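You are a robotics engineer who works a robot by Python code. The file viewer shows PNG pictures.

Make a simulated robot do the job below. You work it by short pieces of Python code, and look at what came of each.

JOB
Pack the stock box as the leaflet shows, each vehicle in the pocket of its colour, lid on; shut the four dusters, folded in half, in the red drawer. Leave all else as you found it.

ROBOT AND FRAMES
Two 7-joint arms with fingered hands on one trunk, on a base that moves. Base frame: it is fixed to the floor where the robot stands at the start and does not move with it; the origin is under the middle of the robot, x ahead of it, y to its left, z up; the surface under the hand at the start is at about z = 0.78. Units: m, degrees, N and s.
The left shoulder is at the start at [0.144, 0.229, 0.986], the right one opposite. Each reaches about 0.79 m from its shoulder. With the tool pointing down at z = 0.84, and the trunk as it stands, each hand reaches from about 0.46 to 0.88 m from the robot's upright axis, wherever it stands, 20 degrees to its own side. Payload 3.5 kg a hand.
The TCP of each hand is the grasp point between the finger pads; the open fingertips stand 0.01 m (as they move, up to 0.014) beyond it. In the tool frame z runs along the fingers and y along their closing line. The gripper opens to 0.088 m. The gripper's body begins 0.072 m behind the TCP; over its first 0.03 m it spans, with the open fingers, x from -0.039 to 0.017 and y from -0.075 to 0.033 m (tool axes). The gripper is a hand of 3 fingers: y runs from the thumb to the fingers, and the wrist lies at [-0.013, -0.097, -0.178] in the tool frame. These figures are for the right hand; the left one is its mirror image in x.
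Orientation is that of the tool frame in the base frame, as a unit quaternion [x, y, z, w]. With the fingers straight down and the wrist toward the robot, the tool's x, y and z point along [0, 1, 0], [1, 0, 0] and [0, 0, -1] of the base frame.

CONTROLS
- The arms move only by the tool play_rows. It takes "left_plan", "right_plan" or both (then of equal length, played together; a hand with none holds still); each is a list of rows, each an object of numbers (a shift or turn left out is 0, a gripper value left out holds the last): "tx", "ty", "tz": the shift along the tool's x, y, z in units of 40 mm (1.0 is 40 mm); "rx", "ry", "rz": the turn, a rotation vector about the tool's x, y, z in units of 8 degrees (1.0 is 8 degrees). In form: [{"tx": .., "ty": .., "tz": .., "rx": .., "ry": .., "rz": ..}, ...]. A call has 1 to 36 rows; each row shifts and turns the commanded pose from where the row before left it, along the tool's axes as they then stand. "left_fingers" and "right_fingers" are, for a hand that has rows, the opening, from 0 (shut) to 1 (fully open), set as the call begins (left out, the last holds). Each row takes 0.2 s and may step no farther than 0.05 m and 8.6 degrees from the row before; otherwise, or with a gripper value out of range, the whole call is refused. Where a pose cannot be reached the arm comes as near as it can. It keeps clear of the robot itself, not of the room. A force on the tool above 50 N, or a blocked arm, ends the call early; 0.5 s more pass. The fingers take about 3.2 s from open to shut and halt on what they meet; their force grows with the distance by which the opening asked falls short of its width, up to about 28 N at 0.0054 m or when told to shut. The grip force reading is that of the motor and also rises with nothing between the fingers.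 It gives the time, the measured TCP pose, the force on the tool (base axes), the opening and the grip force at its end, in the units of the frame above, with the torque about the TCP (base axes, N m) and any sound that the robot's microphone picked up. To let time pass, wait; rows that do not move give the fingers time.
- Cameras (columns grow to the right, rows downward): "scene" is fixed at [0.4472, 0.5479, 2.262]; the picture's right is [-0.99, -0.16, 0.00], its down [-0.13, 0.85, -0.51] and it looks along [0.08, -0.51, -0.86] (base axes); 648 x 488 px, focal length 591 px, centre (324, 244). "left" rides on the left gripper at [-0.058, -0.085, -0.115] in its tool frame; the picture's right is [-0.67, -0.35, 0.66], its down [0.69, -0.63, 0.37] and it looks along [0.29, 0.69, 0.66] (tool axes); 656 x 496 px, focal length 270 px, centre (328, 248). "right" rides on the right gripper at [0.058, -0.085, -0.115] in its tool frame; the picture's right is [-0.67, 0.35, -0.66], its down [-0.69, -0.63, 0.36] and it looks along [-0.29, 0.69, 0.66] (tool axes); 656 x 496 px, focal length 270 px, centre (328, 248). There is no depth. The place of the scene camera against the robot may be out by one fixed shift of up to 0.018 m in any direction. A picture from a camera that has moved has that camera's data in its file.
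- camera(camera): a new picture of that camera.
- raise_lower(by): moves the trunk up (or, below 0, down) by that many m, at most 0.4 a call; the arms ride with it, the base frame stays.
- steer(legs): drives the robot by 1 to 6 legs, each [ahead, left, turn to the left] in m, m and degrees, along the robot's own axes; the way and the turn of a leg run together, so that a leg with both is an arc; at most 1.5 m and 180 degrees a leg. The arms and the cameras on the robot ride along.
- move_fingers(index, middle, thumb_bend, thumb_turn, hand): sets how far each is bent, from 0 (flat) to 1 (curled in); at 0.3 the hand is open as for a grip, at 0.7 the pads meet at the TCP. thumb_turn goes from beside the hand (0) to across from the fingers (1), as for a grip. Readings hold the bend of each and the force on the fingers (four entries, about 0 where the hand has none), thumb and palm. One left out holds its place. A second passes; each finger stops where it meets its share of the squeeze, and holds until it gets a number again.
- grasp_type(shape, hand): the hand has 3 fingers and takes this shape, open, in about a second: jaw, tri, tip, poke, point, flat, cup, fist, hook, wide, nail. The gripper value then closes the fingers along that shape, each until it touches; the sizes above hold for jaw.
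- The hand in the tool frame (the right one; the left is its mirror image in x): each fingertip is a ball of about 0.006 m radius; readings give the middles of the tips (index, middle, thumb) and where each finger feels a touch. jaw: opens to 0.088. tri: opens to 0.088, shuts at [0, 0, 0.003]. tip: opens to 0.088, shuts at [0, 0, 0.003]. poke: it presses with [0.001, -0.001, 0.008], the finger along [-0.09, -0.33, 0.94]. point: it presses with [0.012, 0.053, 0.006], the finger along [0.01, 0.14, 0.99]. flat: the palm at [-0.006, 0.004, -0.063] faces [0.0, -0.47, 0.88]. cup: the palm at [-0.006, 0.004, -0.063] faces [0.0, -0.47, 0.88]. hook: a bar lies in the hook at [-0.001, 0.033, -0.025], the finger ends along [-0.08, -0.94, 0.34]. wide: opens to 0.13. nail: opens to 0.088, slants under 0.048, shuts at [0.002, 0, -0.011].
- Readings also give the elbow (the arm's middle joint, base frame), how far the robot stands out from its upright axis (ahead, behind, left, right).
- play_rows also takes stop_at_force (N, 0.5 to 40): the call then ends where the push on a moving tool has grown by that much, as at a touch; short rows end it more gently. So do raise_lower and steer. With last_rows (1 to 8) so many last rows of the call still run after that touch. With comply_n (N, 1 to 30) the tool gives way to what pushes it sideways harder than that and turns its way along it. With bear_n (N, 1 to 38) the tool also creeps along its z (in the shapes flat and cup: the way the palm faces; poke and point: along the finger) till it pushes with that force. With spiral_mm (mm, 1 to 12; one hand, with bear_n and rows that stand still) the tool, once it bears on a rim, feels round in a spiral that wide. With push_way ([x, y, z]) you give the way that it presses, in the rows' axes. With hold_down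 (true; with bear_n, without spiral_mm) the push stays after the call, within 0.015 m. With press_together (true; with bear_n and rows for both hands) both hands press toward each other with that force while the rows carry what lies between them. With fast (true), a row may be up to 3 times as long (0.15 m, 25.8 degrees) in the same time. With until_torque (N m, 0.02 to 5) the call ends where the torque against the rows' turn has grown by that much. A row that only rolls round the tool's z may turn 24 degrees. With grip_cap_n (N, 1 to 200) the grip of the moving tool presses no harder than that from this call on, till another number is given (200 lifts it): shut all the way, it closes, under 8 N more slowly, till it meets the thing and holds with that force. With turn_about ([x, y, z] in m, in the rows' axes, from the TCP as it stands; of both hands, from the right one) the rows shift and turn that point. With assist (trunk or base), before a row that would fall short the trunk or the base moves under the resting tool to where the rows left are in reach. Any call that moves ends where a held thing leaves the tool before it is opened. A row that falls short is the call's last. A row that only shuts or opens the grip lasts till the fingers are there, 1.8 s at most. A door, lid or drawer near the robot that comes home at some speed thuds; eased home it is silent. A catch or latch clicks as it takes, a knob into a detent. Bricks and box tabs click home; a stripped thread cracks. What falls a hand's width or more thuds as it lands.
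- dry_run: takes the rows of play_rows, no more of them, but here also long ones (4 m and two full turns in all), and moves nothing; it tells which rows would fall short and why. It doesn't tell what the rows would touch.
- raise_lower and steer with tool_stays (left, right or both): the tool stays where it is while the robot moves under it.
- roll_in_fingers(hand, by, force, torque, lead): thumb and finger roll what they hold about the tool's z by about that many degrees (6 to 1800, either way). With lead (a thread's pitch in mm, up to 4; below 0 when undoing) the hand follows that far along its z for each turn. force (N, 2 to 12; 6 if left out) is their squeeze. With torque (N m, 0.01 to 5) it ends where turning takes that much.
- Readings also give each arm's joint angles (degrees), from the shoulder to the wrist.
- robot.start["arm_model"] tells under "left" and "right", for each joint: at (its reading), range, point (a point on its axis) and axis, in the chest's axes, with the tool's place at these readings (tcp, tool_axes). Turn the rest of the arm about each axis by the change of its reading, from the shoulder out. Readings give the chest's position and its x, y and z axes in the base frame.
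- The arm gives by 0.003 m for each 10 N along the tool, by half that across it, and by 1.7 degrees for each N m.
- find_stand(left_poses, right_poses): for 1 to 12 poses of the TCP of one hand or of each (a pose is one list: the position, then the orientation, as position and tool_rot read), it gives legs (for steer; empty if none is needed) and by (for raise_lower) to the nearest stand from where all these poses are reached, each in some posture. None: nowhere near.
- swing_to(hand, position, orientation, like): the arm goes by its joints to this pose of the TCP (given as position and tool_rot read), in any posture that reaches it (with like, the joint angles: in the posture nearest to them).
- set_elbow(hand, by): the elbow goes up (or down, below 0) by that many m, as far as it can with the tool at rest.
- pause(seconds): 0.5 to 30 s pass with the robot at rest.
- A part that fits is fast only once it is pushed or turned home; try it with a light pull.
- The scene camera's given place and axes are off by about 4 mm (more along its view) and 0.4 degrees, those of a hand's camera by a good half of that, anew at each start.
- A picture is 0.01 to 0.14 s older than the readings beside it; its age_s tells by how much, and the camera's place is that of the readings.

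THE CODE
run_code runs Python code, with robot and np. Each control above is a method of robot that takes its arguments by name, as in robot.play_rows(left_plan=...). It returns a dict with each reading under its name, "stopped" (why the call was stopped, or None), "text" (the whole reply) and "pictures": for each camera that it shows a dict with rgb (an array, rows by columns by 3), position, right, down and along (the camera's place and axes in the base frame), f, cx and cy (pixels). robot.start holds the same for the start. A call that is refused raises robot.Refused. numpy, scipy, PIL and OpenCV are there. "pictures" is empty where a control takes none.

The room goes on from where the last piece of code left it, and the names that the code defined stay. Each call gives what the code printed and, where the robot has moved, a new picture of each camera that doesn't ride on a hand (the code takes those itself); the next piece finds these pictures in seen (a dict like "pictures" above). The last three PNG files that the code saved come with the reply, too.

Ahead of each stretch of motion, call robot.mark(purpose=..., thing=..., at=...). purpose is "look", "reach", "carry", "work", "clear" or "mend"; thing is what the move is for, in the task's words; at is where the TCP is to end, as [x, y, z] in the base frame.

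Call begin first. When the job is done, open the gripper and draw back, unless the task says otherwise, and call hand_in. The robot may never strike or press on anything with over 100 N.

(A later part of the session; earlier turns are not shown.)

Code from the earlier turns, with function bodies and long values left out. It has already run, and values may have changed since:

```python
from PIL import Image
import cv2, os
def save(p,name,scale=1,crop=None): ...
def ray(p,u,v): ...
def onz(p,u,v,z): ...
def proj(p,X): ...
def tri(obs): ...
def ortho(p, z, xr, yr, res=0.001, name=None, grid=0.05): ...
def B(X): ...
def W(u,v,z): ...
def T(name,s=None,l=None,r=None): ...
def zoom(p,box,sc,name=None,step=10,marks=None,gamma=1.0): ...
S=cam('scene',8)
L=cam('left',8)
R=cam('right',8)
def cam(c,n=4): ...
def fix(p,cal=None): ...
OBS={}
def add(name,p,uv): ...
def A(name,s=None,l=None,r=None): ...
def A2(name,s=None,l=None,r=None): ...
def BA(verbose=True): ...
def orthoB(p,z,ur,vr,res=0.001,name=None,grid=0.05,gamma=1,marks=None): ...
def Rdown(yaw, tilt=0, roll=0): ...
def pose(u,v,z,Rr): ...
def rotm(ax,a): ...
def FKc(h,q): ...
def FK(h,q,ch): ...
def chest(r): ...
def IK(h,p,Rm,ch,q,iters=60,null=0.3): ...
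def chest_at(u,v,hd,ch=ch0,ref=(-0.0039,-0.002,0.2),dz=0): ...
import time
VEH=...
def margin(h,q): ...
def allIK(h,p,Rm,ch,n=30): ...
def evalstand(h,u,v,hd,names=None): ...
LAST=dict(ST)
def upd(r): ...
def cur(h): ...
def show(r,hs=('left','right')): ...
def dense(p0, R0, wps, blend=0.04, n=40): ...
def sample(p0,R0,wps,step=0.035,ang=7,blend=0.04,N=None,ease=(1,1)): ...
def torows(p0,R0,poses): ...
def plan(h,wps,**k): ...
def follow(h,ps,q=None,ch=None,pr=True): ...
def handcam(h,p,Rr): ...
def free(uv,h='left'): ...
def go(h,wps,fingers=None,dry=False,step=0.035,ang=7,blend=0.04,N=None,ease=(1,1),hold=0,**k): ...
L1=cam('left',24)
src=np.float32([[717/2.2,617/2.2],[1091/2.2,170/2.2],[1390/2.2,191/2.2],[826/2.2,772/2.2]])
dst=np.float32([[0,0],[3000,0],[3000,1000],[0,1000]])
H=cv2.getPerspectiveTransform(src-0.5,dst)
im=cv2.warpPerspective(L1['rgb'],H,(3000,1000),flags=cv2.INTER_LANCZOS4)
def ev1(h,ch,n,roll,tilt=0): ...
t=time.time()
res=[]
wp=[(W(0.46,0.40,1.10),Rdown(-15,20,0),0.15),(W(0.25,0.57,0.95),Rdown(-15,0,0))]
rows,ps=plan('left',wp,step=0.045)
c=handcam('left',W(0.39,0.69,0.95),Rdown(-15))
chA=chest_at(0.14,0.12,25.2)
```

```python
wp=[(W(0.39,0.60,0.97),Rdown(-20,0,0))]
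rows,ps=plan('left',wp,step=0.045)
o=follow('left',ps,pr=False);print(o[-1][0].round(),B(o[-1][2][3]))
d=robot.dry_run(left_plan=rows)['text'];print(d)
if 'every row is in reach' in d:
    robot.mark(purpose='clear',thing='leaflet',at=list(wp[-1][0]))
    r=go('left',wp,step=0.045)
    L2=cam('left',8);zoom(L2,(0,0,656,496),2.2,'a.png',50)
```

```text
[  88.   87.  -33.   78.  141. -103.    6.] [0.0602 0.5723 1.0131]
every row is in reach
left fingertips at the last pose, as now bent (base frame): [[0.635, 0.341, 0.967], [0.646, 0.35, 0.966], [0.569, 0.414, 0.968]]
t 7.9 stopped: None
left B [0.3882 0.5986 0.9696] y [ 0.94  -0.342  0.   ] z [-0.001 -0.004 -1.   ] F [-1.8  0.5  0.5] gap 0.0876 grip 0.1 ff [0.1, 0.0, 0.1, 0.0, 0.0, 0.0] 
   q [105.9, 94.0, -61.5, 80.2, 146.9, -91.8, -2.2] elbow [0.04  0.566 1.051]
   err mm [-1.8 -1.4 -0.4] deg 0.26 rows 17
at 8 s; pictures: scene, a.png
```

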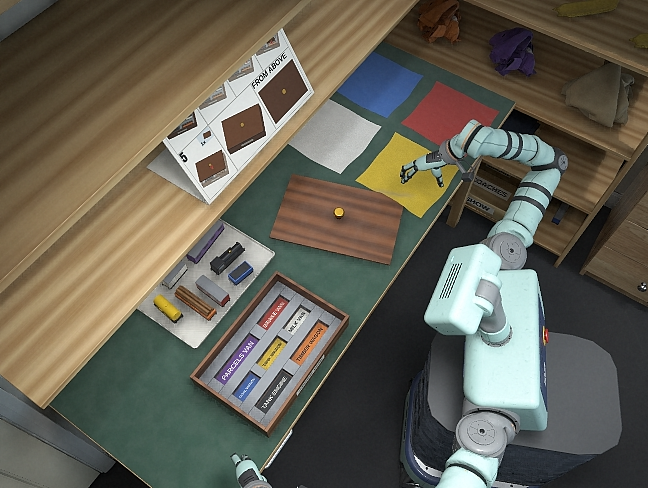

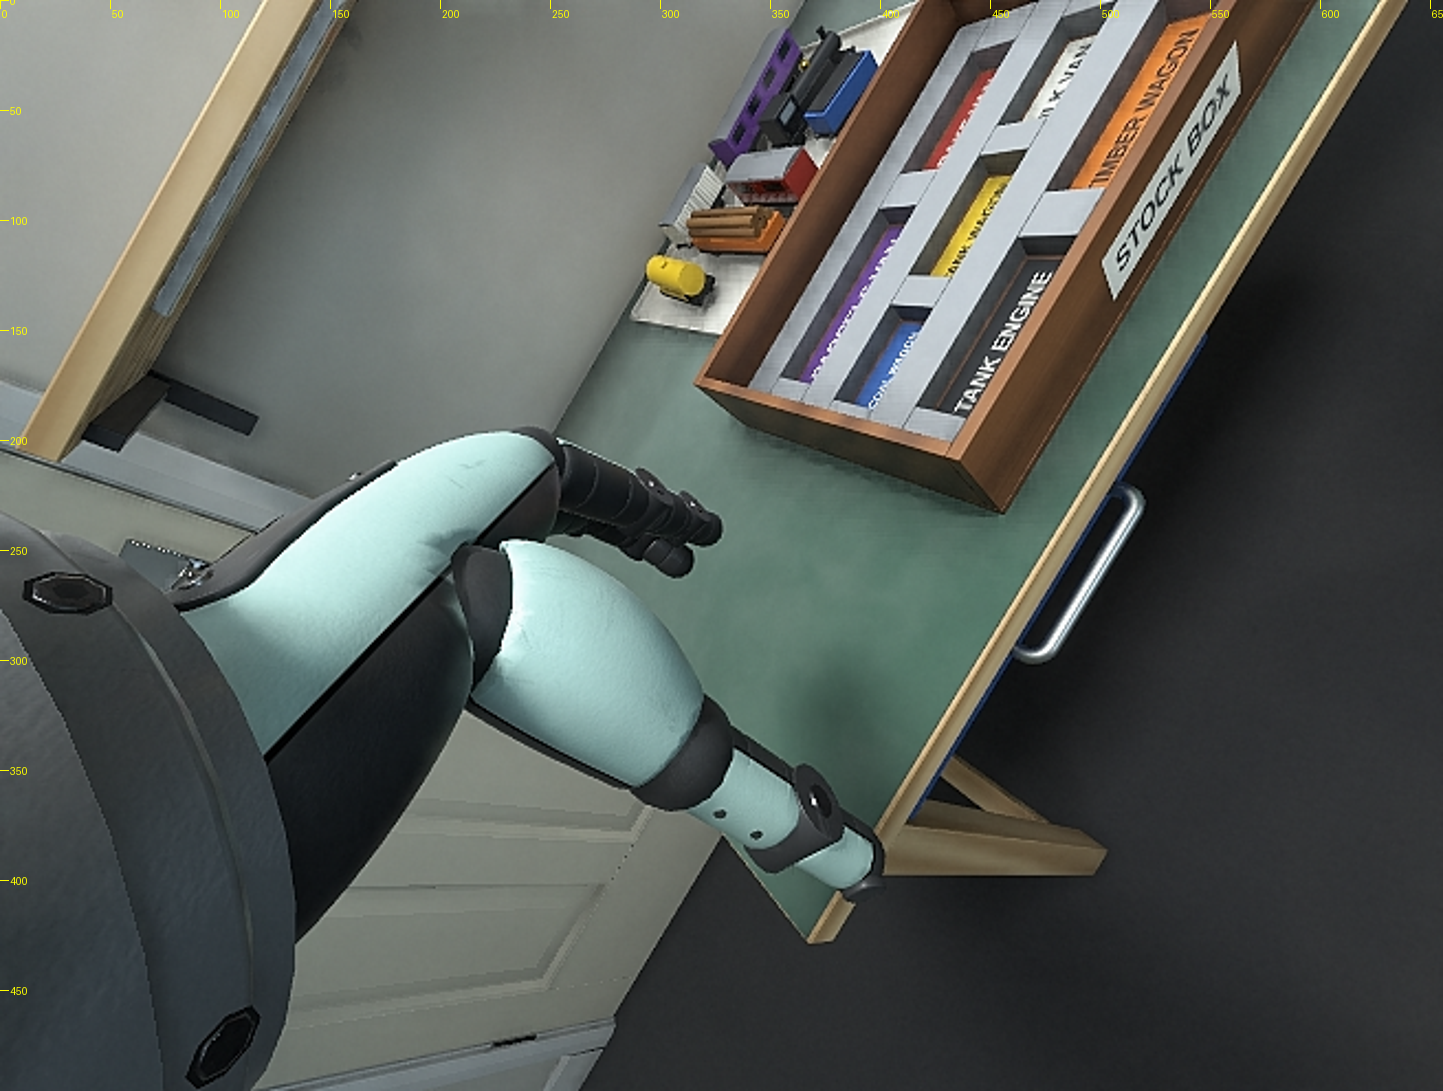

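```python
def leg_to(u,v,hd):
    # one leg (arc) that ends at the bench-frame stand
    x,y,h=LAST['robot x, y, heading'];d=W(u,v,0)[:2]-[x,y];a=np.radians(h)
    loc=np.array([np.cos(a)*d[0]+np.sin(a)*d[1],-np.sin(a)*d[0]+np.cos(a)*d[1]])
    t=np.radians(hd-25-h)
    if abs(t)>1e-3:
        M=np.array([[np.sin(t),-(1-np.cos(t))],[1-np.cos(t),np.sin(t)]])/t;loc=np.linalg.solve(M,loc)
    return [round(float(loc[0]),4),round(float(loc[1]),4),round(float(np.degrees(t)),2)]
lg=leg_to(0.135,0.12,25.2);print(lg)
robot.mark(purpose='reach',thing='brake van',at=list(W(0.61,-0.12,0.985)))
r=upd(robot.steer(legs=[lg]));show(r);print(r['robot x, y, heading'],B([*r['robot x, y, heading'][:2],0]),r['chest position'],r['stands out'])
L3=cam('left',6);R3=cam('right',6)
zoom(L3,(0,0,656,496),2,'a.png',50);zoom(R3,(0,0,656,496),2,'b.png',50)
ch=chest(LAST);qa=np.array(LAST['right_joint angles'])
qb,e,ea,pts=IK('right',W(0.78,0.265,0.90),Rdown(88,0,-12).as_matrix(),ch,[105,64,-60,96,106,-79,5],30,0.0);print(qb,e)
for s in np.linspace(0,1,11):
    p,Rm,pts,_=FK('right',qa+(qb-qa)*s,ch);print(B(p).round(2),B(Rm[:,2]).round(2),'elb',B(pts[3]).round(2),'wr',B(pts[5]).round(2))
print(go('right',[(W(0.78,0.265,0.90),Rdown(88,0,-12))],dry=True)[-1][0])
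```

```text
[0.1772, 0.0531, -0.0]
t 10.1 stopped: None
left B [0.5287 0.7214 0.9703] y [ 0.939 -0.343 -0.001] z [-0.001 -0.001 -1.   ] F [-1.5  0.4  0.1] gap 0.0876 grip 0.1 ff [0.1, 0.0, 0.1, 0.0, 0.1, 0.0] 
   q [105.9, 94.2, -61.4, 80.5, 146.9, -91.7, -2.2] elbow [0.18  0.69  1.051]
right B [ 0.6125 -0.1186  0.9861] y [ 0.907  0.42  -0.001] z [-0.002  0.001 -1.   ] F [0.4 1.  0.4] gap 0.0876 grip 0.1 ff [0.0, 0.0, 0.0, 0.0, 0.0, 0.0] 
   q [-51.2, 72.7, 113.4, 130.5, 142.9, -102.3, 54.3] elbow [ 0.355 -0.344  1.013]
[0.1815, 0.0514, -0.1] [0.1428 0.1233 0.    ] [0.2686, 0.0522, 0.9695] [0.66, 0.25, 0.56, 0.59]
[102.7028  67.5412 -57.659   95.4531 115.1204 -76.5955   7.6771] 3.1401849173675503e-16
[ 0.61 -0.12  0.99] [ 0.  0. -1.] elb [ 0.35 -0.34  1.01] wr [ 0.53 -0.17  1.17]
[ 0.63 -0.12  0.96] [-0.02  0.15 -0.99] elb [ 0.38 -0.35  0.97] wr [ 0.56 -0.2   1.13]
[ 0.66 -0.1   0.94] [-0.05  0.28 -0.96] elb [ 0.41 -0.34  0.92] wr [ 0.6  -0.21  1.1 ]
[ 0.69 -0.06  0.92] [-0.1   0.36 -0.93] elb [ 0.45 -0.32  0.89] wr [ 0.64 -0.19  1.06]
[ 0.72 -0.01  0.9 ] [-0.14  0.4  -0.9 ] elb [ 0.49 -0.29  0.87] wr [ 0.68 -0.16  1.04]
[0.74 0.04 0.89] [-0.18  0.4  -0.9 ] elb [ 0.54 -0.26  0.86] wr [ 0.72 -0.11  1.02]
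[0.75 0.1  0.88] [-0.19  0.36 -0.91] elb [ 0.58 -0.23  0.87] wr [ 0.75 -0.05  1.02]
[0.75 0.16 0.88] [-0.16  0.29 -0.94] elb [ 0.62 -0.19  0.89] wr [0.76 0.02 1.02]
[0.75 0.21 0.88] [-0.09  0.2  -0.98] elb [ 0.64 -0.15  0.92] wr [0.76 0.08 1.04]
[0.76 0.25 0.89] [ 0.04  0.1  -0.99] elb [ 0.66 -0.12  0.96] wr [0.76 0.13 1.05]
[0.78 0.26 0.9 ] [ 0.21 -0.01 -0.98] elb [ 0.67 -0.1   1.01] wr [0.75 0.17 1.08]
14 right hand would fall short: row 14 (row 14: joint 2 at its end (1 is at the shoulder); short by 0.011 m and 2.0 degrees; another posture of the arm reaches the last pose; with assist the robot looks for a place from which the rows are in reach)
right fingertips at the last pose, as now bent (base frame): [[0.836, -0.043, 0.898], [0.849, -0.049, 0.9], [0.796, -0.134, 0.9]]
[ 0.8189 -0.0895  0.9   ]
at 10 s; pictures: scene, a.png, b.png
```

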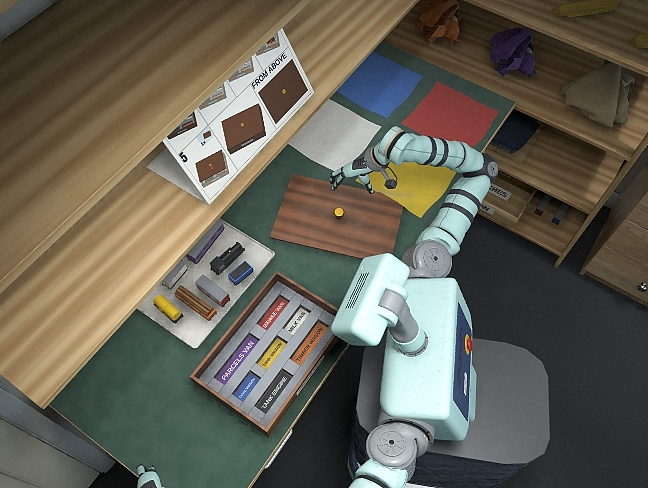

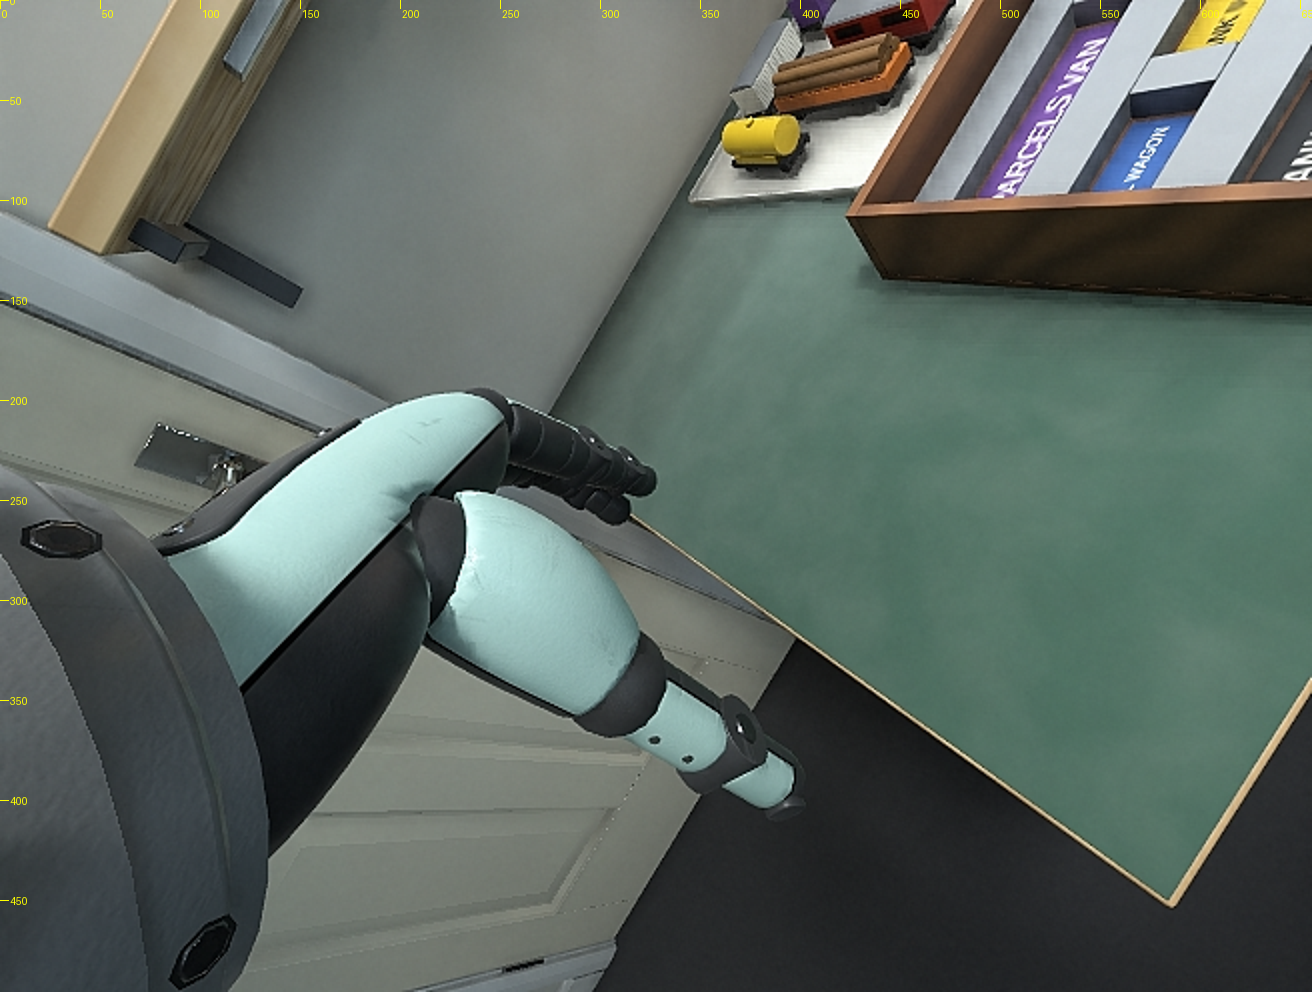

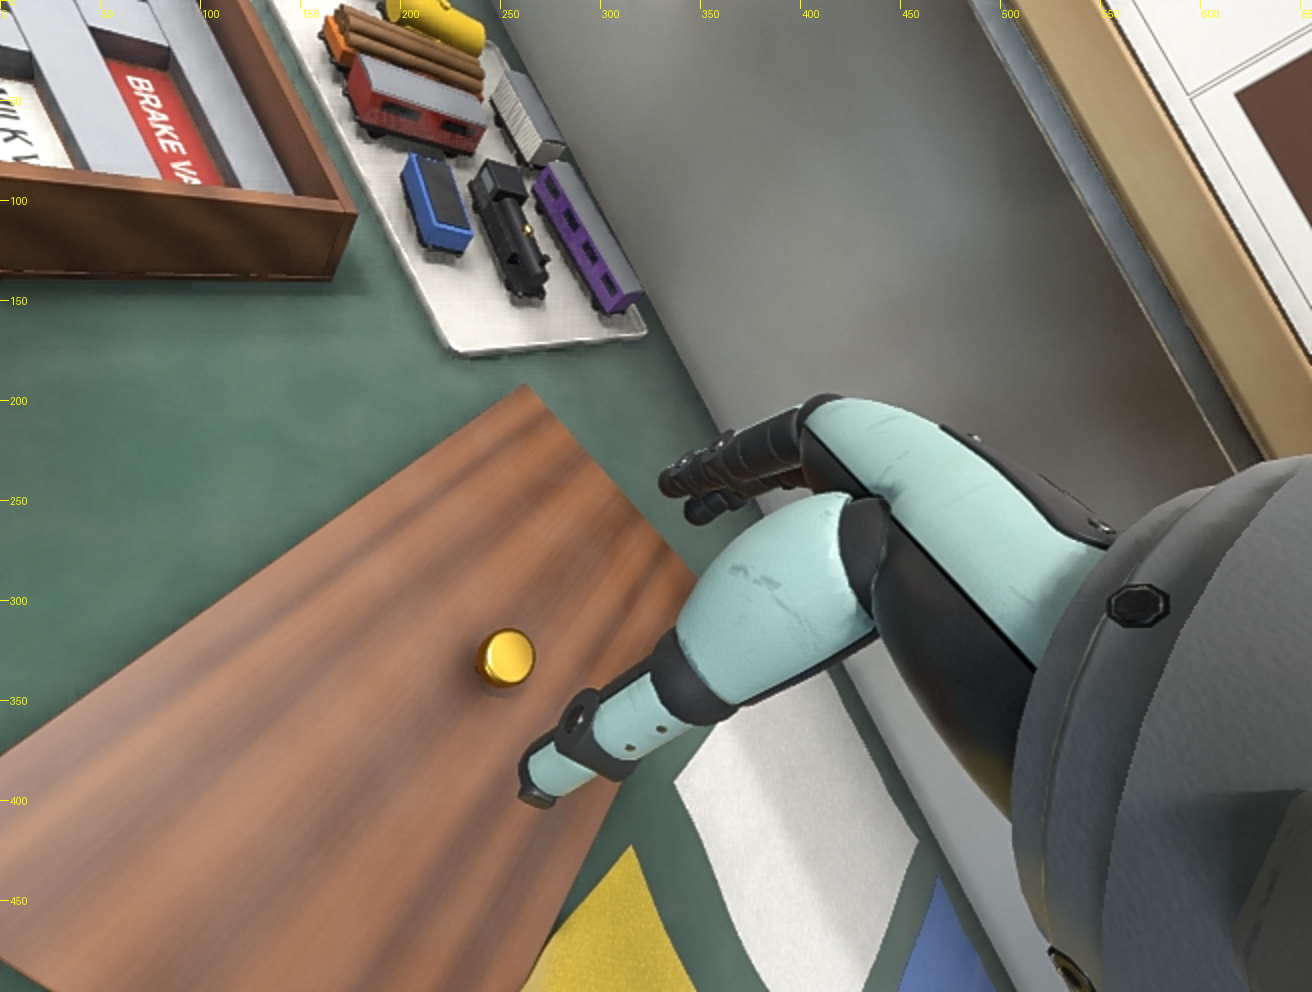

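```python
for tp,Rr,seed in [((0.73,0.23,0.925),Rdown(80,0,-12),[120,70,-85,96,115,-70,10]),((0.70,0.20,0.94),Rdown(70,0,-10),[120,70,-85,96,115,-70,10])]:
    qb,e,ea,pts=IK('right',W(*tp),Rr.as_matrix(),ch,seed,30,0.0);print(qb.round(),e)
    for s in np.linspace(0,1,9):
        p,Rm,pts,_=FK('right',qa+(qb-qa)*s,ch);print(B(p).round(2),B(Rm[:,2]).round(2),'elb',B(pts[3]).round(2),'wr',B(pts[5]).round(2))
zoom(R3,(0,0,340,190),4.5,'a.png',10)
zoom(L2,(270,0,560,240),5,'b.png',10)
zoom(L3,(330,0,656,150),4.5,'c.png',10)
```

```text
[124.  81. -82. 112. 115. -65.  22.] 2.482534153247273e-16
[ 0.61 -0.12  0.99] [ 0.  0. -1.] elb [ 0.35 -0.34  1.01] wr [ 0.53 -0.17  1.17]
[ 0.64 -0.09  0.95] [-0.05  0.2  -0.98] elb [ 0.4  -0.34  0.95] wr [ 0.57 -0.19  1.12]
[ 0.66 -0.03  0.93] [-0.12  0.33 -0.94] elb [ 0.45 -0.32  0.91] wr [ 0.62 -0.16  1.08]
[0.68 0.04 0.91] [-0.19  0.37 -0.91] elb [ 0.51 -0.29  0.89] wr [ 0.66 -0.11  1.05]
[0.69 0.11 0.91] [-0.23  0.34 -0.91] elb [ 0.57 -0.25  0.9 ] wr [ 0.69 -0.04  1.05]
[0.68 0.17 0.91] [-0.2   0.26 -0.94] elb [ 0.61 -0.21  0.93] wr [0.7  0.03 1.05]
[0.69 0.21 0.91] [-0.11  0.16 -0.98] elb [ 0.64 -0.18  0.97] wr [0.69 0.09 1.07]
[0.7  0.23 0.91] [ 0.03  0.06 -1.  ] elb [ 0.64 -0.15  1.03] wr [0.69 0.13 1.08]
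[0.73 0.23 0.92] [ 0.2  -0.04 -0.98] elb [ 0.63 -0.14  1.08] wr [0.69 0.14 1.1 ]
[130.  87. -84. 121. 114. -70.  39.] 1.3877787807814457e-16
[ 0.61 -0.12  0.99] [ 0.  0. -1.] elb [ 0.35 -0.34  1.01] wr [ 0.53 -0.17  1.17]
[ 0.63 -0.08  0.95] [-0.06  0.19 -0.98] elb [ 0.4  -0.34  0.95] wr [ 0.57 -0.18  1.12]
[ 0.66 -0.02  0.93] [-0.13  0.3  -0.94] elb [ 0.46 -0.32  0.91] wr [ 0.61 -0.15  1.08]
[0.67 0.05 0.92] [-0.2   0.32 -0.93] elb [ 0.52 -0.29  0.9 ] wr [ 0.65 -0.09  1.07]
[0.66 0.11 0.92] [-0.22  0.28 -0.94] elb [ 0.57 -0.25  0.91] wr [ 0.66 -0.02  1.07]
[0.66 0.17 0.92] [-0.18  0.19 -0.96] elb [ 0.61 -0.21  0.95] wr [0.66 0.04 1.07]
[0.66 0.2  0.92] [-0.09  0.1  -0.99] elb [ 0.63 -0.19  1.  ] wr [0.66 0.08 1.09]
[0.67 0.21 0.92] [ 0.03  0.01 -1.  ] elb [ 0.63 -0.17  1.05] wr [0.65 0.11 1.1 ]
[0.7  0.2  0.94] [ 0.16 -0.06 -0.98] elb [ 0.61 -0.17  1.09] wr [0.65 0.12 1.12]
at 10 s; pictures: a.png, b.png, c.png
```

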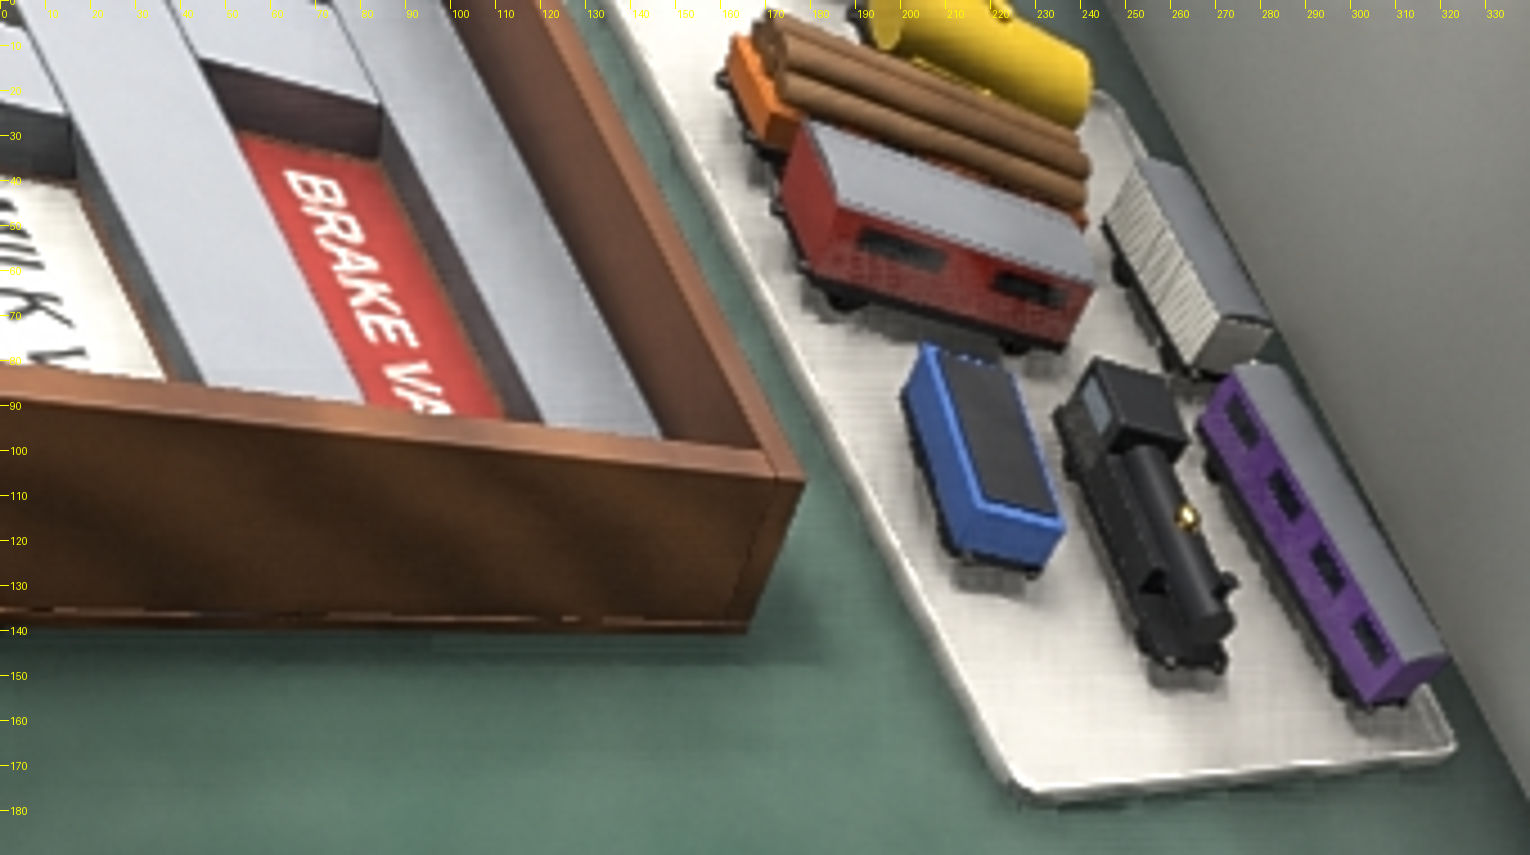

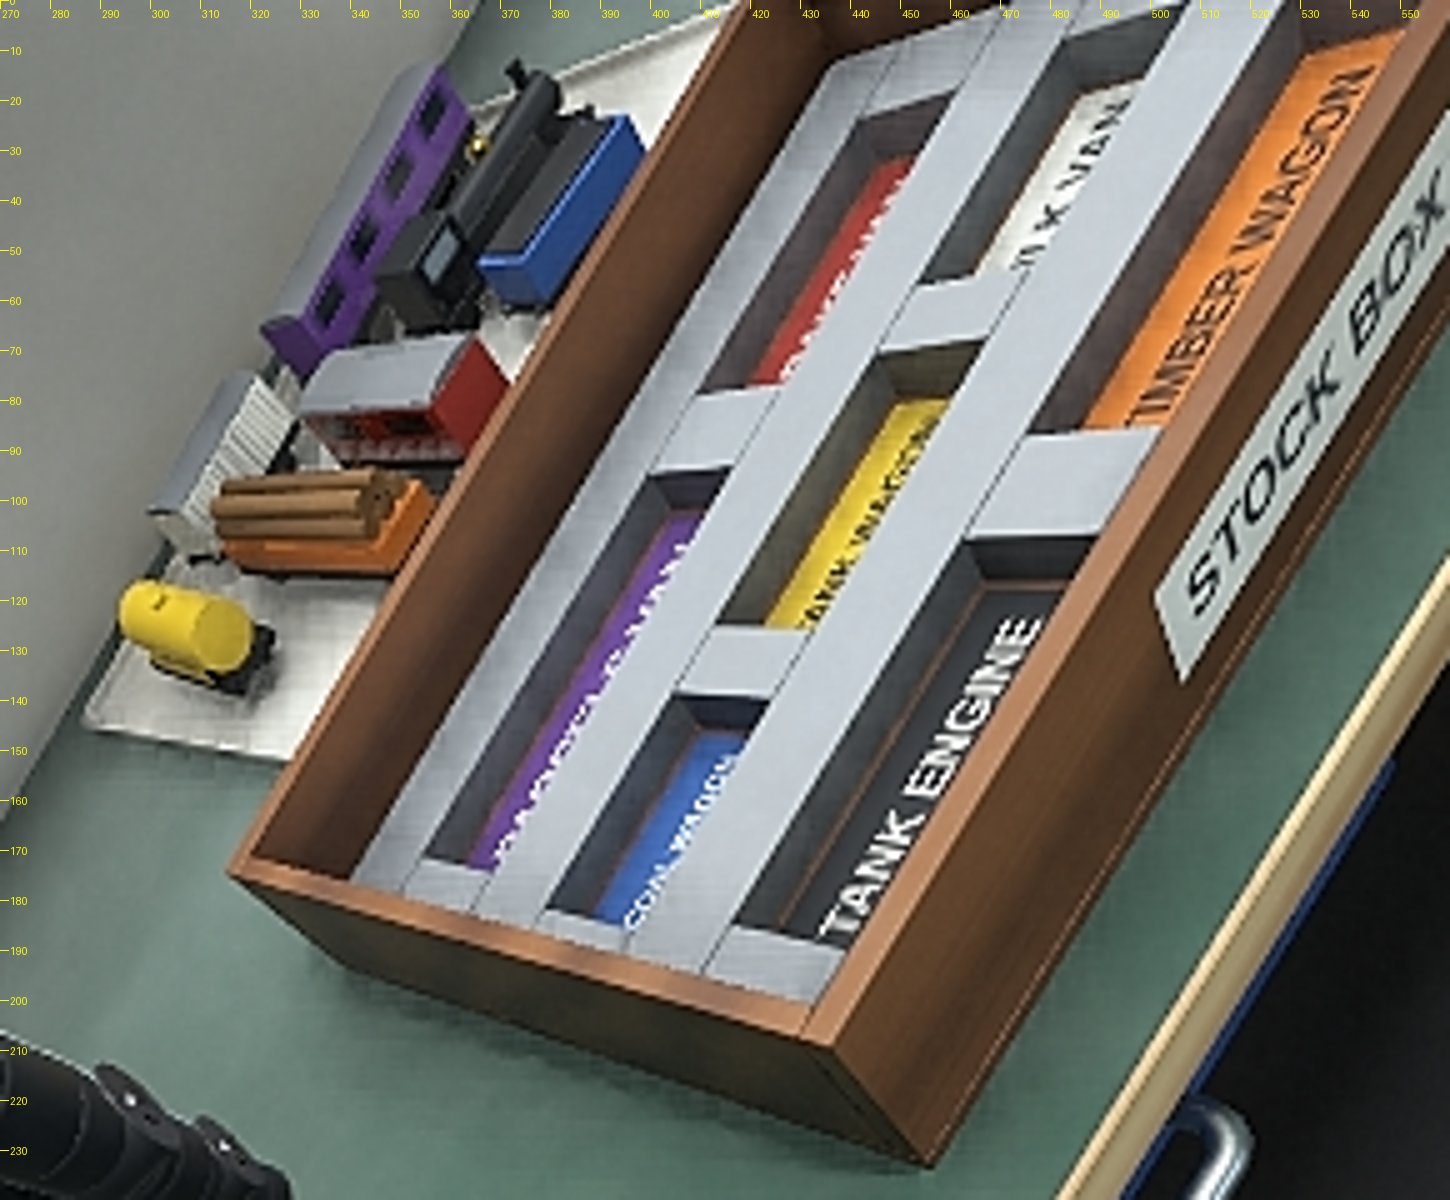

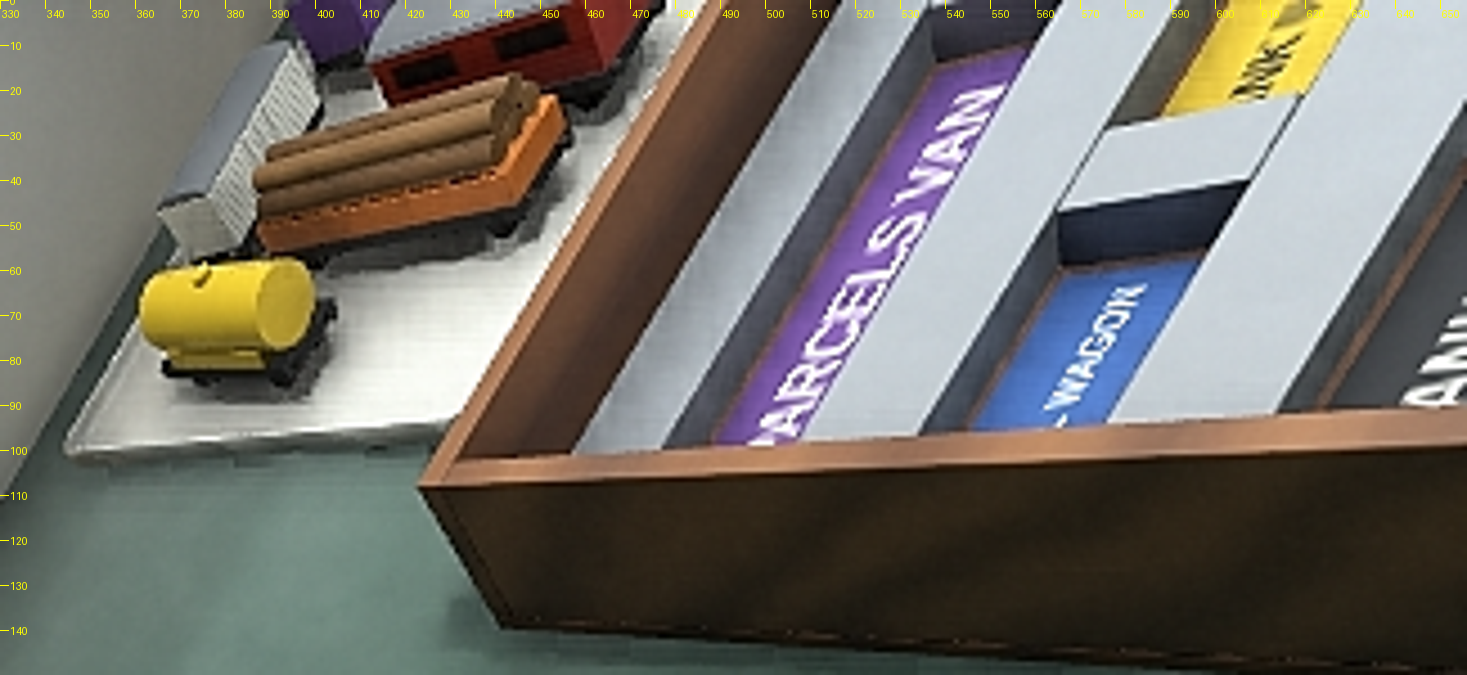

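```python
tp=W(0.70,0.21,0.935);Rr=Rdown(72,0,-10)
robot.mark(purpose='reach',thing='brake van',at=list(tp))
r=upd(robot.swing_to(hand='right',position=list(tp),orientation=list(Rr.as_quat()),like=[126,85,-80,118,115,-70,35]));show(r,['right'])
R4=cam('right',8);S2=cam('scene',6)
zoom(R4,(0,0,656,496),2.3,'a.png',50)
zoom(S2,(380,60,600,280),6,'b.png',10,gamma=0.7)
```

```text
t 14.9 stopped: None
right B [0.7001 0.2099 0.9349] y [ 0.309  0.951 -0.002] z [ 0.161 -0.054 -0.985] F [ 0.2  1.  -0.1] gap 0.0876 grip 0.0 ff [0.1, 0.0, 0.0, 0.0, 0.0, 0.1] 
   q [125.1, 85.0, -77.5, 120.9, 114.5, -72.5, 38.8] elbow [ 0.62  -0.163  1.083]
at 15 s; pictures: scene, a.png, b.png
```

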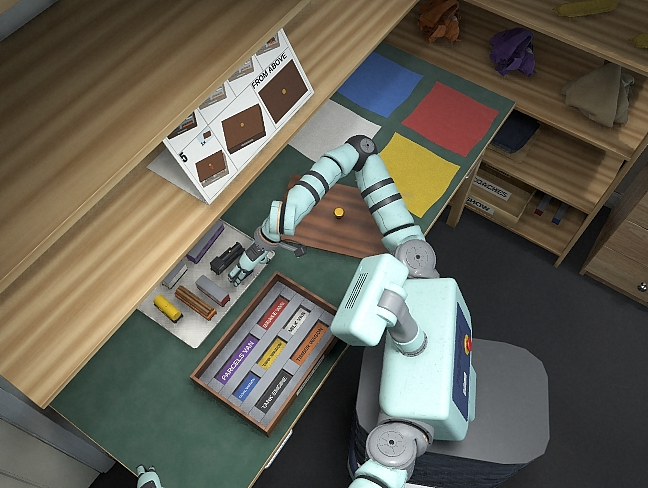

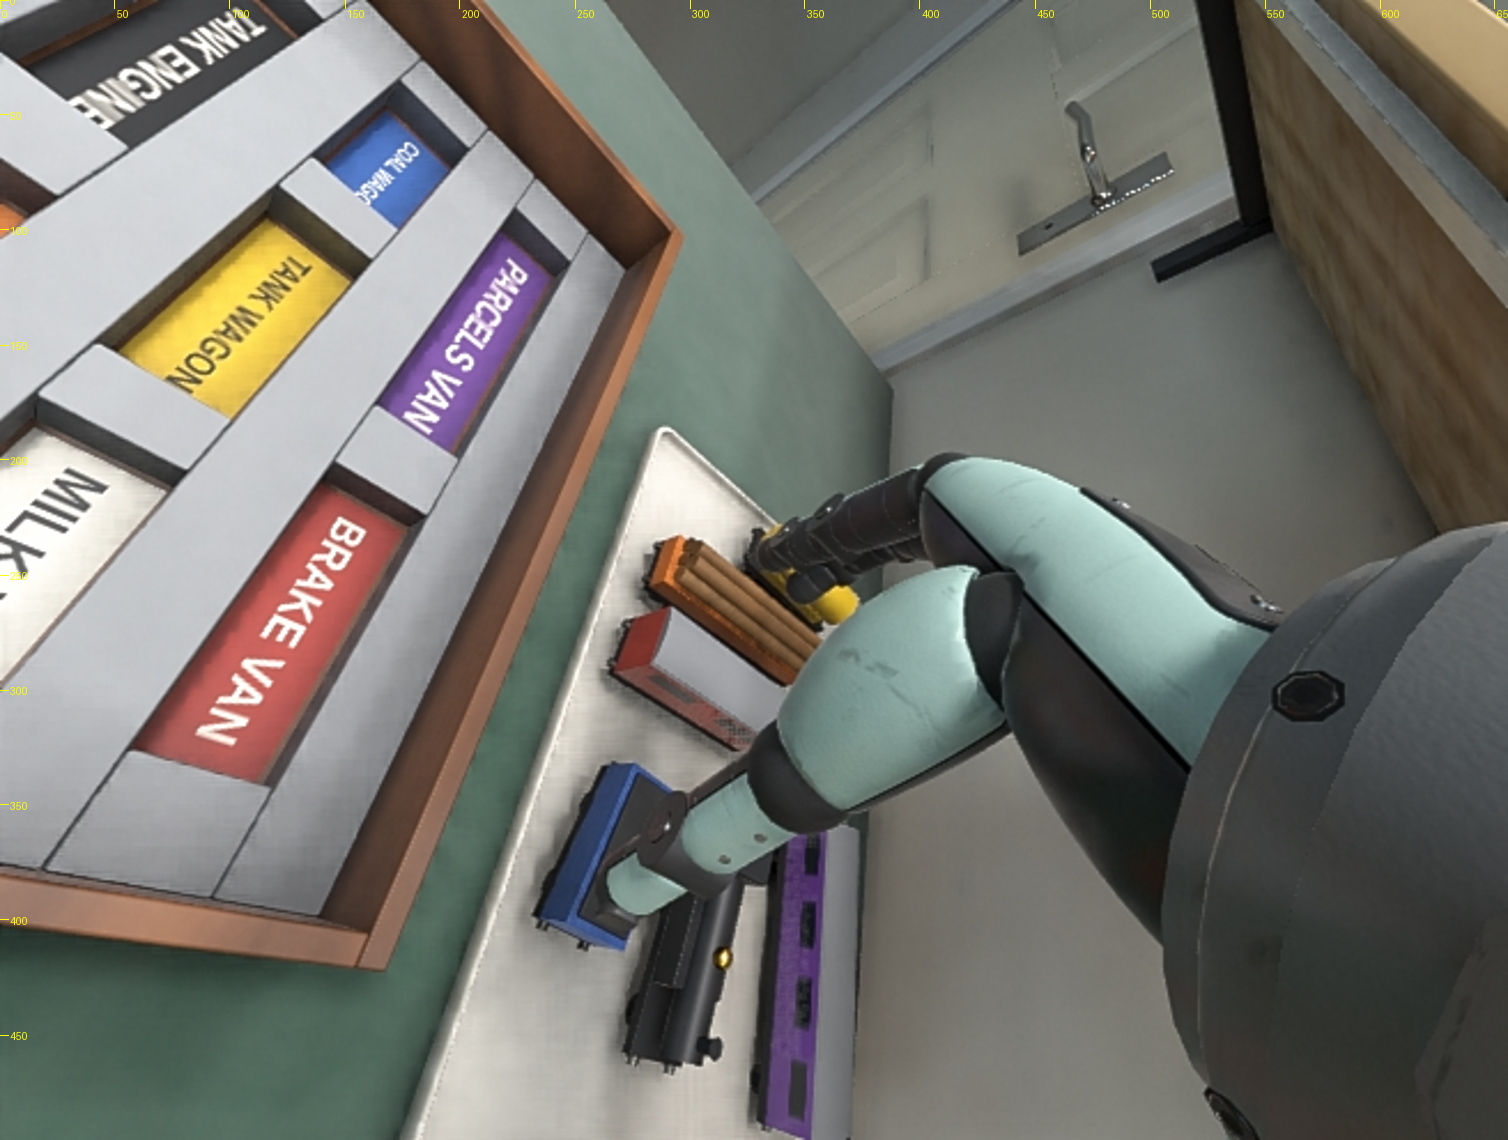

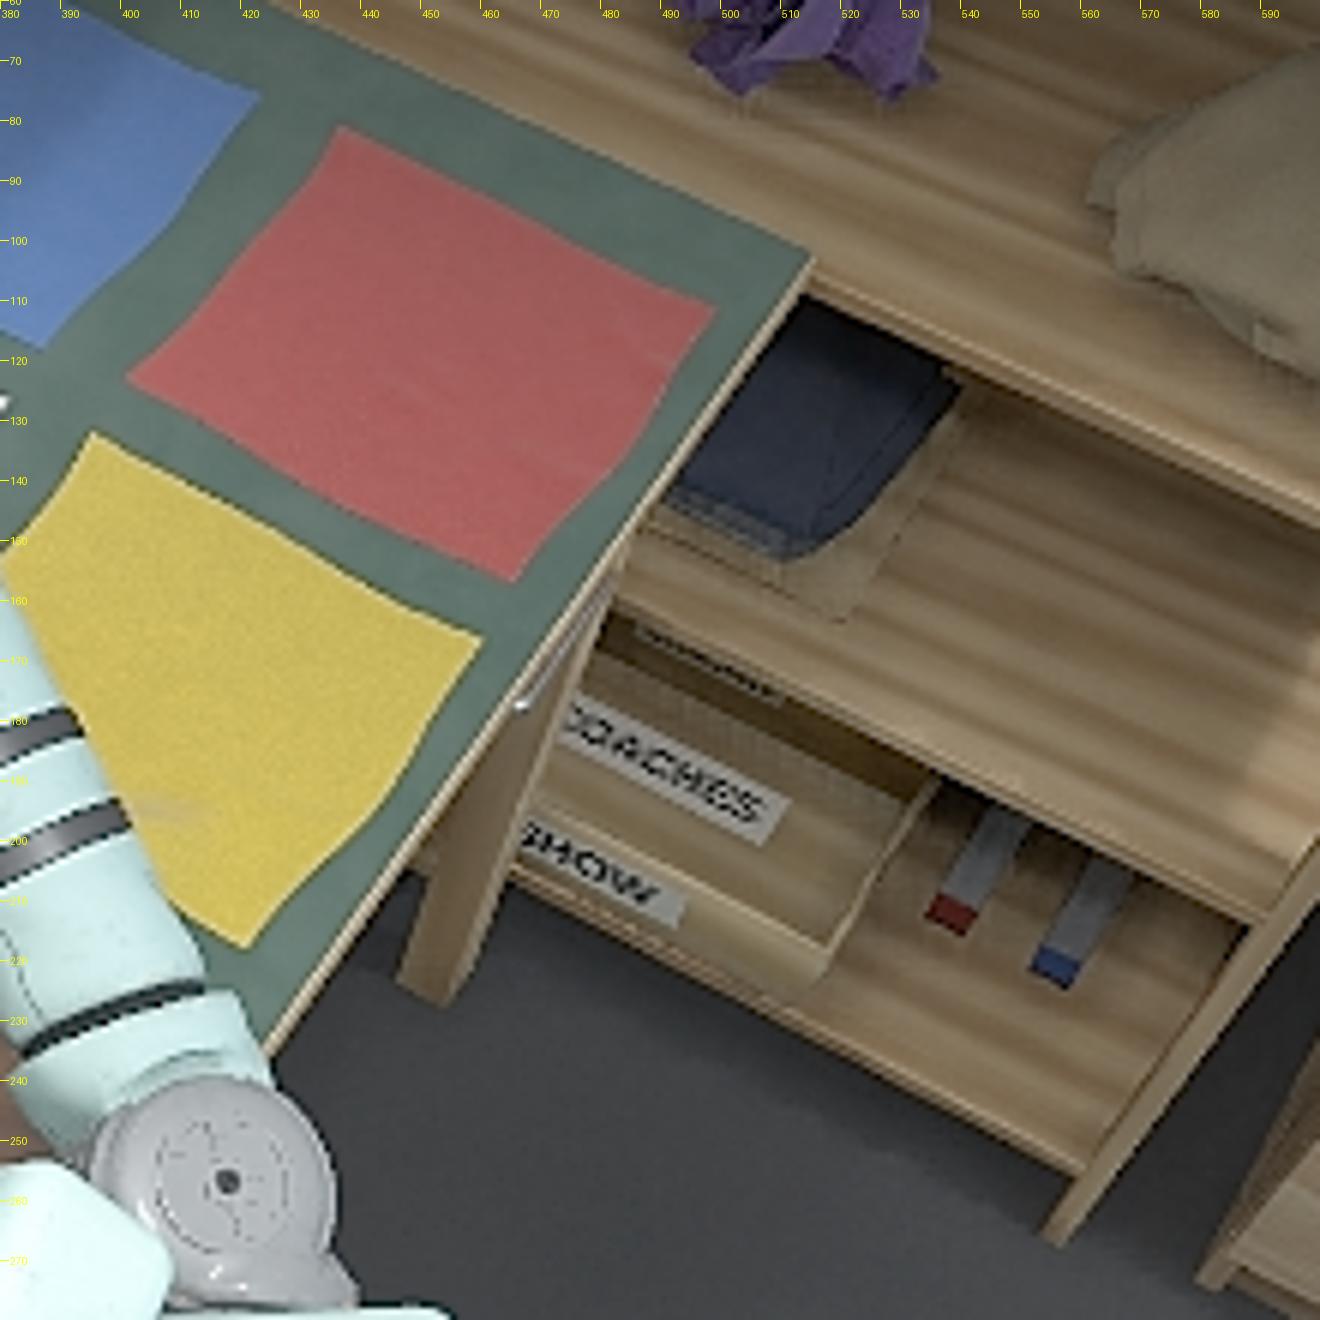

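```python
def AZ(p,org,sc,**pts):
    for n,(x,y) in pts.items(): add(n,p,(org[0]+x/sc,org[1]+y/sc))
AZ(R3,(0,0),4.5,rimBR=(805,482),pk_brakeFL=(381,106),pk_brakeNL=(200,58),pk_milkFL=(73,117),dome=(1188,518),boxbotBR=(748,633))
AZ(R,(0,0),4,boxbotBR=(881,315))
AZ(R3,(0,0),2,lid1=(524,384),knob=(508,655),tb_w2=(674,782),tb_w=(918,841),tb_y1=(632,845),tb_b=(938,874))
AZ(L2,(270,0),5,rimBL=(227,875),rimFL=(833,1046),pk_brakeFR=(858,119),pk_brakeNR=(955,90),pk_brakeFL=(694,394),pk_brakeNL=(783,385),pk_parcFR=(648,475),pk_parcNR=(733,465),pk_parcFL=(416,858),pk_parcNL=(494,874),
   pk_milkFR=(1065,38),pk_milkNR=(1170,10),pk_milkFL=(916,287),pk_milkNL=(1010,273),pk_tankFR=(876,353),pk_tankNR=(988,337),pk_tankFL=(712,624),pk_tankNL=(812,630),
   pk_coalFR=(673,693),pk_coalNR=(770,699),pk_coalFL=(546,909),pk_coalNL=(628,929),pk_timbFL=(1024,436),pk_timbNL=(1160,426),pk_engFR=(962,538),pk_engNR=(1100,534),pk_engFL=(729,924),pk_engNL=(843,950),dome=(477,147),boxbotBL=(345,965))
AZ(L3,(330,0),4.5,rimBL=(417,486),pk_tankFL=(1107,129),pk_tankNL=(1303,94),pk_coalFR=(1056,212),pk_coalNR=(1250,180),boxbotBL=(500,627))
AZ(S,(120,200),6,pk_coalFR=(783,1022),pk_coalNR=(845,1066),pk_coalFL=(671,1163),pk_coalNL=(735,1212),pk_engFR=(977,1009),pk_engNR=(1040,1055),pk_engFL=(807,1236),pk_engNL=(872,1284))
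AZ(R4,(0,0),2.3,rimBR=(385,969),rimBL=(683,236),pk_brakeNR=(131,750),pk_brakeFR=(270,787),pk_brakeNL=(335,463),pk_brakeFL=(426,515),pk_parcNR=(376,405),pk_parcFR=(459,458),pk_parcNL=(515,207),pk_parcFL=(569,262),
   pk_milkNL=(37,397),pk_milkFL=(188,470),pk_tankNR=(101,343),pk_tankFR=(231,419),pk_tankNL=(279,184),pk_tankFL=(371,260),pk_coalNR=(315,157),pk_coalFR=(398,230),pk_coalNL=(400,80),pk_coalFL=(471,148),pk_engFR=(128,146),pk_timbFL=(60,196),dome=(723,958),floorbrakeNL=(322,478))
PT=BA(False)
for n in PT:
    e=np.array([proj(fix(p),PT[n])-[u,v] for p,u,v in OBS[n]]);print(n,B(PT[n]),len(e),np.abs(e).max().round(1))
```

```text
scene [9.5701 1.3589 2.6451] [-0.5542  0.0272 -0.4546]
left [0.4826 0.1811 5.0277] [ 0.0523  0.148  -0.1589]
right [-0.6842  1.028  -0.941 ] [ 0.0193 -0.1914  0.0846]
rimBR [0.6873 0.1362 0.8402] 5 0.9
rimBL [0.6849 0.4919 0.8403] 5 0.6
rimFL [0.4496 0.4909 0.8401] 3 2.0
lid1 [0.7888 0.0393 0.7871] 4 0.8
pk_brakeFR [0.6502 0.1735 0.8001] 4 0.5
pk_brakeNR [0.6163 0.1733 0.8001] 4 0.4
pk_brakeFL [0.6502 0.2777 0.8003] 5 0.3
pk_brakeNL [0.6158 0.2778 0.7999] 5 0.5
pk_parcFR [0.65   0.3081 0.8003] 4 0.4
pk_parcNR [0.6155 0.3073 0.8003] 4 0.2
pk_parcFL [0.6497 0.4544 0.8002] 4 1.0
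pk_parcNL [0.6144 0.454  0.8001] 4 0.7
pk_milkFR [0.5866 0.1655 0.8001] 3 0.3
pk_milkNR [0.5525 0.1679 0.7999] 3 2.6
pk_milkFL [0.5865 0.2493 0.8003] 5 0.8
pk_milkNL [0.5516 0.2492 0.7997] 4 3.9
pk_tankFR [0.5859 0.2718 0.8003] 4 0.6
pk_tankNR [0.5518 0.2721 0.8002] 4 0.6
pk_tankFL [0.5855 0.3638 0.8004] 5 0.5
pk_tankNL [0.5506 0.3647 0.8002] 5 0.5
pk_timbFR [0.5228 0.1736 0.8002] 2 0.5
pk_timbNR [0.4876 0.1748 0.8002] 2 0.1
pk_timbFL [0.5222 0.3063 0.8004] 4 0.4
pk_timbNL [0.4873 0.3068 0.8002] 3 0.4
dome [0.8368 0.1545 0.822 ] 6 0.6
knob [ 0.6605 -0.1319  0.8138] 3 0.4
lid2 [ 0.4522 -0.0819  0.7873] 2 1.2
tb_y1 [ 0.6971 -0.2821  0.776 ] 3 0.3
tb_y2 [ 0.4609 -0.2755  0.776 ] 2 0.4
tb_y3 [ 0.6954 -0.5201  0.776 ] 2 0.3
tb_w [ 0.8126 -0.4713  0.7759] 3 54.4
tb_r [ 0.7011 -0.5648  0.776 ] 2 0.3
tb_b [ 0.8205 -0.5114  0.7759] 3 56.3
tb_w2 [ 0.7495 -0.2759  0.7761] 3 0.6
shelfc [0.7656 0.7328 1.1324] 2 1.8
leafBR [ 0.8042 -0.2174  1.1439] 2 0.2
boxbotBR [0.6869 0.1344 0.7791] 2 0.0
pk_coalFR [0.5853 0.3867 0.8003] 4 0.4
pk_coalNR [0.551  0.3867 0.8005] 4 1.4
pk_coalFL [0.5854 0.4614 0.8004] 3 0.4
pk_coalNL [0.5507 0.4611 0.8003] 3 0.8
pk_engFR [0.5211 0.3367 0.8003] 3 0.7
pk_engNR [0.4864 0.3367 0.8002] 2 0.3
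pk_engFL [0.5219 0.4531 0.8003] 2 0.3
pk_engNL [0.4874 0.4531 0.8002] 2 0.0
boxbotBL [0.6862 0.4907 0.7766] 2 0.1
at 15 s; pictures: none, as the robot has not moved
```

```python
for n in ['tb_w','tb_b']: OBS[n]=[o for o in OBS[n] if o[0] is not R3]
def prune(th=1.5):
    for n in PT:
        e=np.array([np.abs(proj(fix(p),PT[n])-[u,v]).max() for p,u,v in OBS[n]])
        if len(e)>2 and e.max()>th: print('drop',n,e.round(1));OBS[n].pop(int(e.argmax()))
PT=BA(False);prune();PT=BA(False)
for n in PT:
    e=np.array([proj(fix(p),PT[n])-[u,v] for p,u,v in OBS[n]]);print(n,B(PT[n]),len(e),np.abs(e).max().round(1),end=' | ')
zoom(R4,(220,215,390,496),5,'a.png',10,gamma=0.8)
zoom(L,(340,80,510,240),8,'b.png',10,gamma=0.8)
zoom(S,(145,215,265,330),11,'c.png',10,gamma=0.8)
```

```text
scene [ 5.3865 -0.18    3.0665] [-0.6263  0.1879 -0.4184]
left [0.2668 0.3595 5.1761] [ 0.0615  0.1696 -0.1404]
right [-0.5481  0.8534 -0.6625] [ 0.0248 -0.2468  0.0753]
drop rimFL [1.9 1.  0.2]
drop pk_milkNR [0.5 0.7 2.6]
drop pk_milkNL [0.5 0.3 3.9 0.5]
scene [ 6.2105 -0.2078  2.1257] [-0.6255  0.1593 -0.4297]
left [0.4305 0.1212 5.0537] [ 0.0151  0.1396 -0.1372]
right [-0.4942  0.7071 -0.7806] [ 0.0224 -0.242   0.0587]
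rimBR [0.6873 0.1365 0.8401] 5 1.0 | rimBL [0.6847 0.4922 0.8402] 5 0.7 | rimFL [0.45   0.4909 0.84  ] 2 0.6 | lid1 [0.7882 0.0395 0.7874] 4 0.8 | pk_brakeFR [0.6502 0.1738 0.8   ] 4 0.5 | pk_brakeNR [0.6162 0.1736 0.7999] 4 0.4 | pk_brakeFL [0.65   0.278  0.8002] 5 0.3 | pk_brakeNL [0.6156 0.2781 0.7998] 5 0.5 | pk_parcFR [0.6499 0.3084 0.8003] 4 0.3 | pk_parcNR [0.6154 0.3076 0.8002] 4 0.2 | pk_parcFL [0.6495 0.4547 0.8001] 4 1.1 | pk_parcNL [0.6142 0.4543 0.8   ] 4 0.7 | pk_milkFR [0.5865 0.1658 0.7999] 3 0.4 | pk_milkNR [0.5515 0.1675 0.8002] 2 0.1 | pk_milkFL [0.5863 0.2497 0.8002] 5 0.7 | pk_milkNL [0.5515 0.2491 0.8   ] 3 0.5 | pk_tankFR [0.5857 0.2721 0.8002] 4 0.6 | pk_tankNR [0.5516 0.2724 0.8001] 4 0.6 | pk_tankFL [0.5853 0.3641 0.8003] 5 0.6 | pk_tankNL [0.5504 0.3651 0.8001] 5 0.5 | pk_timbFR [0.5226 0.1738 0.8002] 2 0.6 | pk_timbNR [0.4873 0.175  0.8002] 2 0.1 | pk_timbFL [0.522  0.3066 0.8004] 4 0.4 | pk_timbNL [0.4872 0.3071 0.8002] 3 0.5 | dome [0.8367 0.1549 0.8219] 6 0.6 | knob [ 0.6603 -0.1316  0.8142] 3 0.2 | lid2 [ 0.4521 -0.0819  0.7877] 2 0.9 | tb_y1 [ 0.6961 -0.281   0.7777] 3 0.5 | tb_y2 [ 0.4604 -0.2749  0.7777] 2 0.1 | tb_y3 [ 0.6937 -0.5181  0.7777] 2 0.2 | tb_w [ 0.7453 -0.5129  0.7777] 2 0.1 | tb_r [ 0.6994 -0.5625  0.7778] 2 0.5 | tb_b [ 0.7489 -0.5553  0.7777] 2 0.3 | tb_w2 [ 0.7481 -0.2748  0.7778] 3 0.3 | shelfc [0.7664 0.7329 1.1327] 2 1.3 | leafBR [ 0.8038 -0.217   1.1437] 2 0.1 | boxbotBR [0.6869 0.135  0.7788] 2 0.1 | pk_coalFR [0.5852 0.3871 0.8002] 4 0.4 | pk_coalNR [0.5509 0.3871 0.8004] 4 1.2 | pk_coalFL [0.5852 0.4617 0.8004] 3 0.4 | pk_coalNL [0.5505 0.4613 0.8003] 3 0.9 | pk_engFR [0.5209 0.3369 0.8003] 3 0.8 | pk_engNR [0.4864 0.337  0.8002] 2 0.2 | pk_engFL [0.5218 0.4534 0.8002] 2 0.3 | pk_engNL [0.4874 0.4534 0.8002] 2 0.1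 | boxbotBL [0.6862 0.491  0.7765] 2 0.1 |
at 15 s; pictures: a.png, b.png, c.png
```

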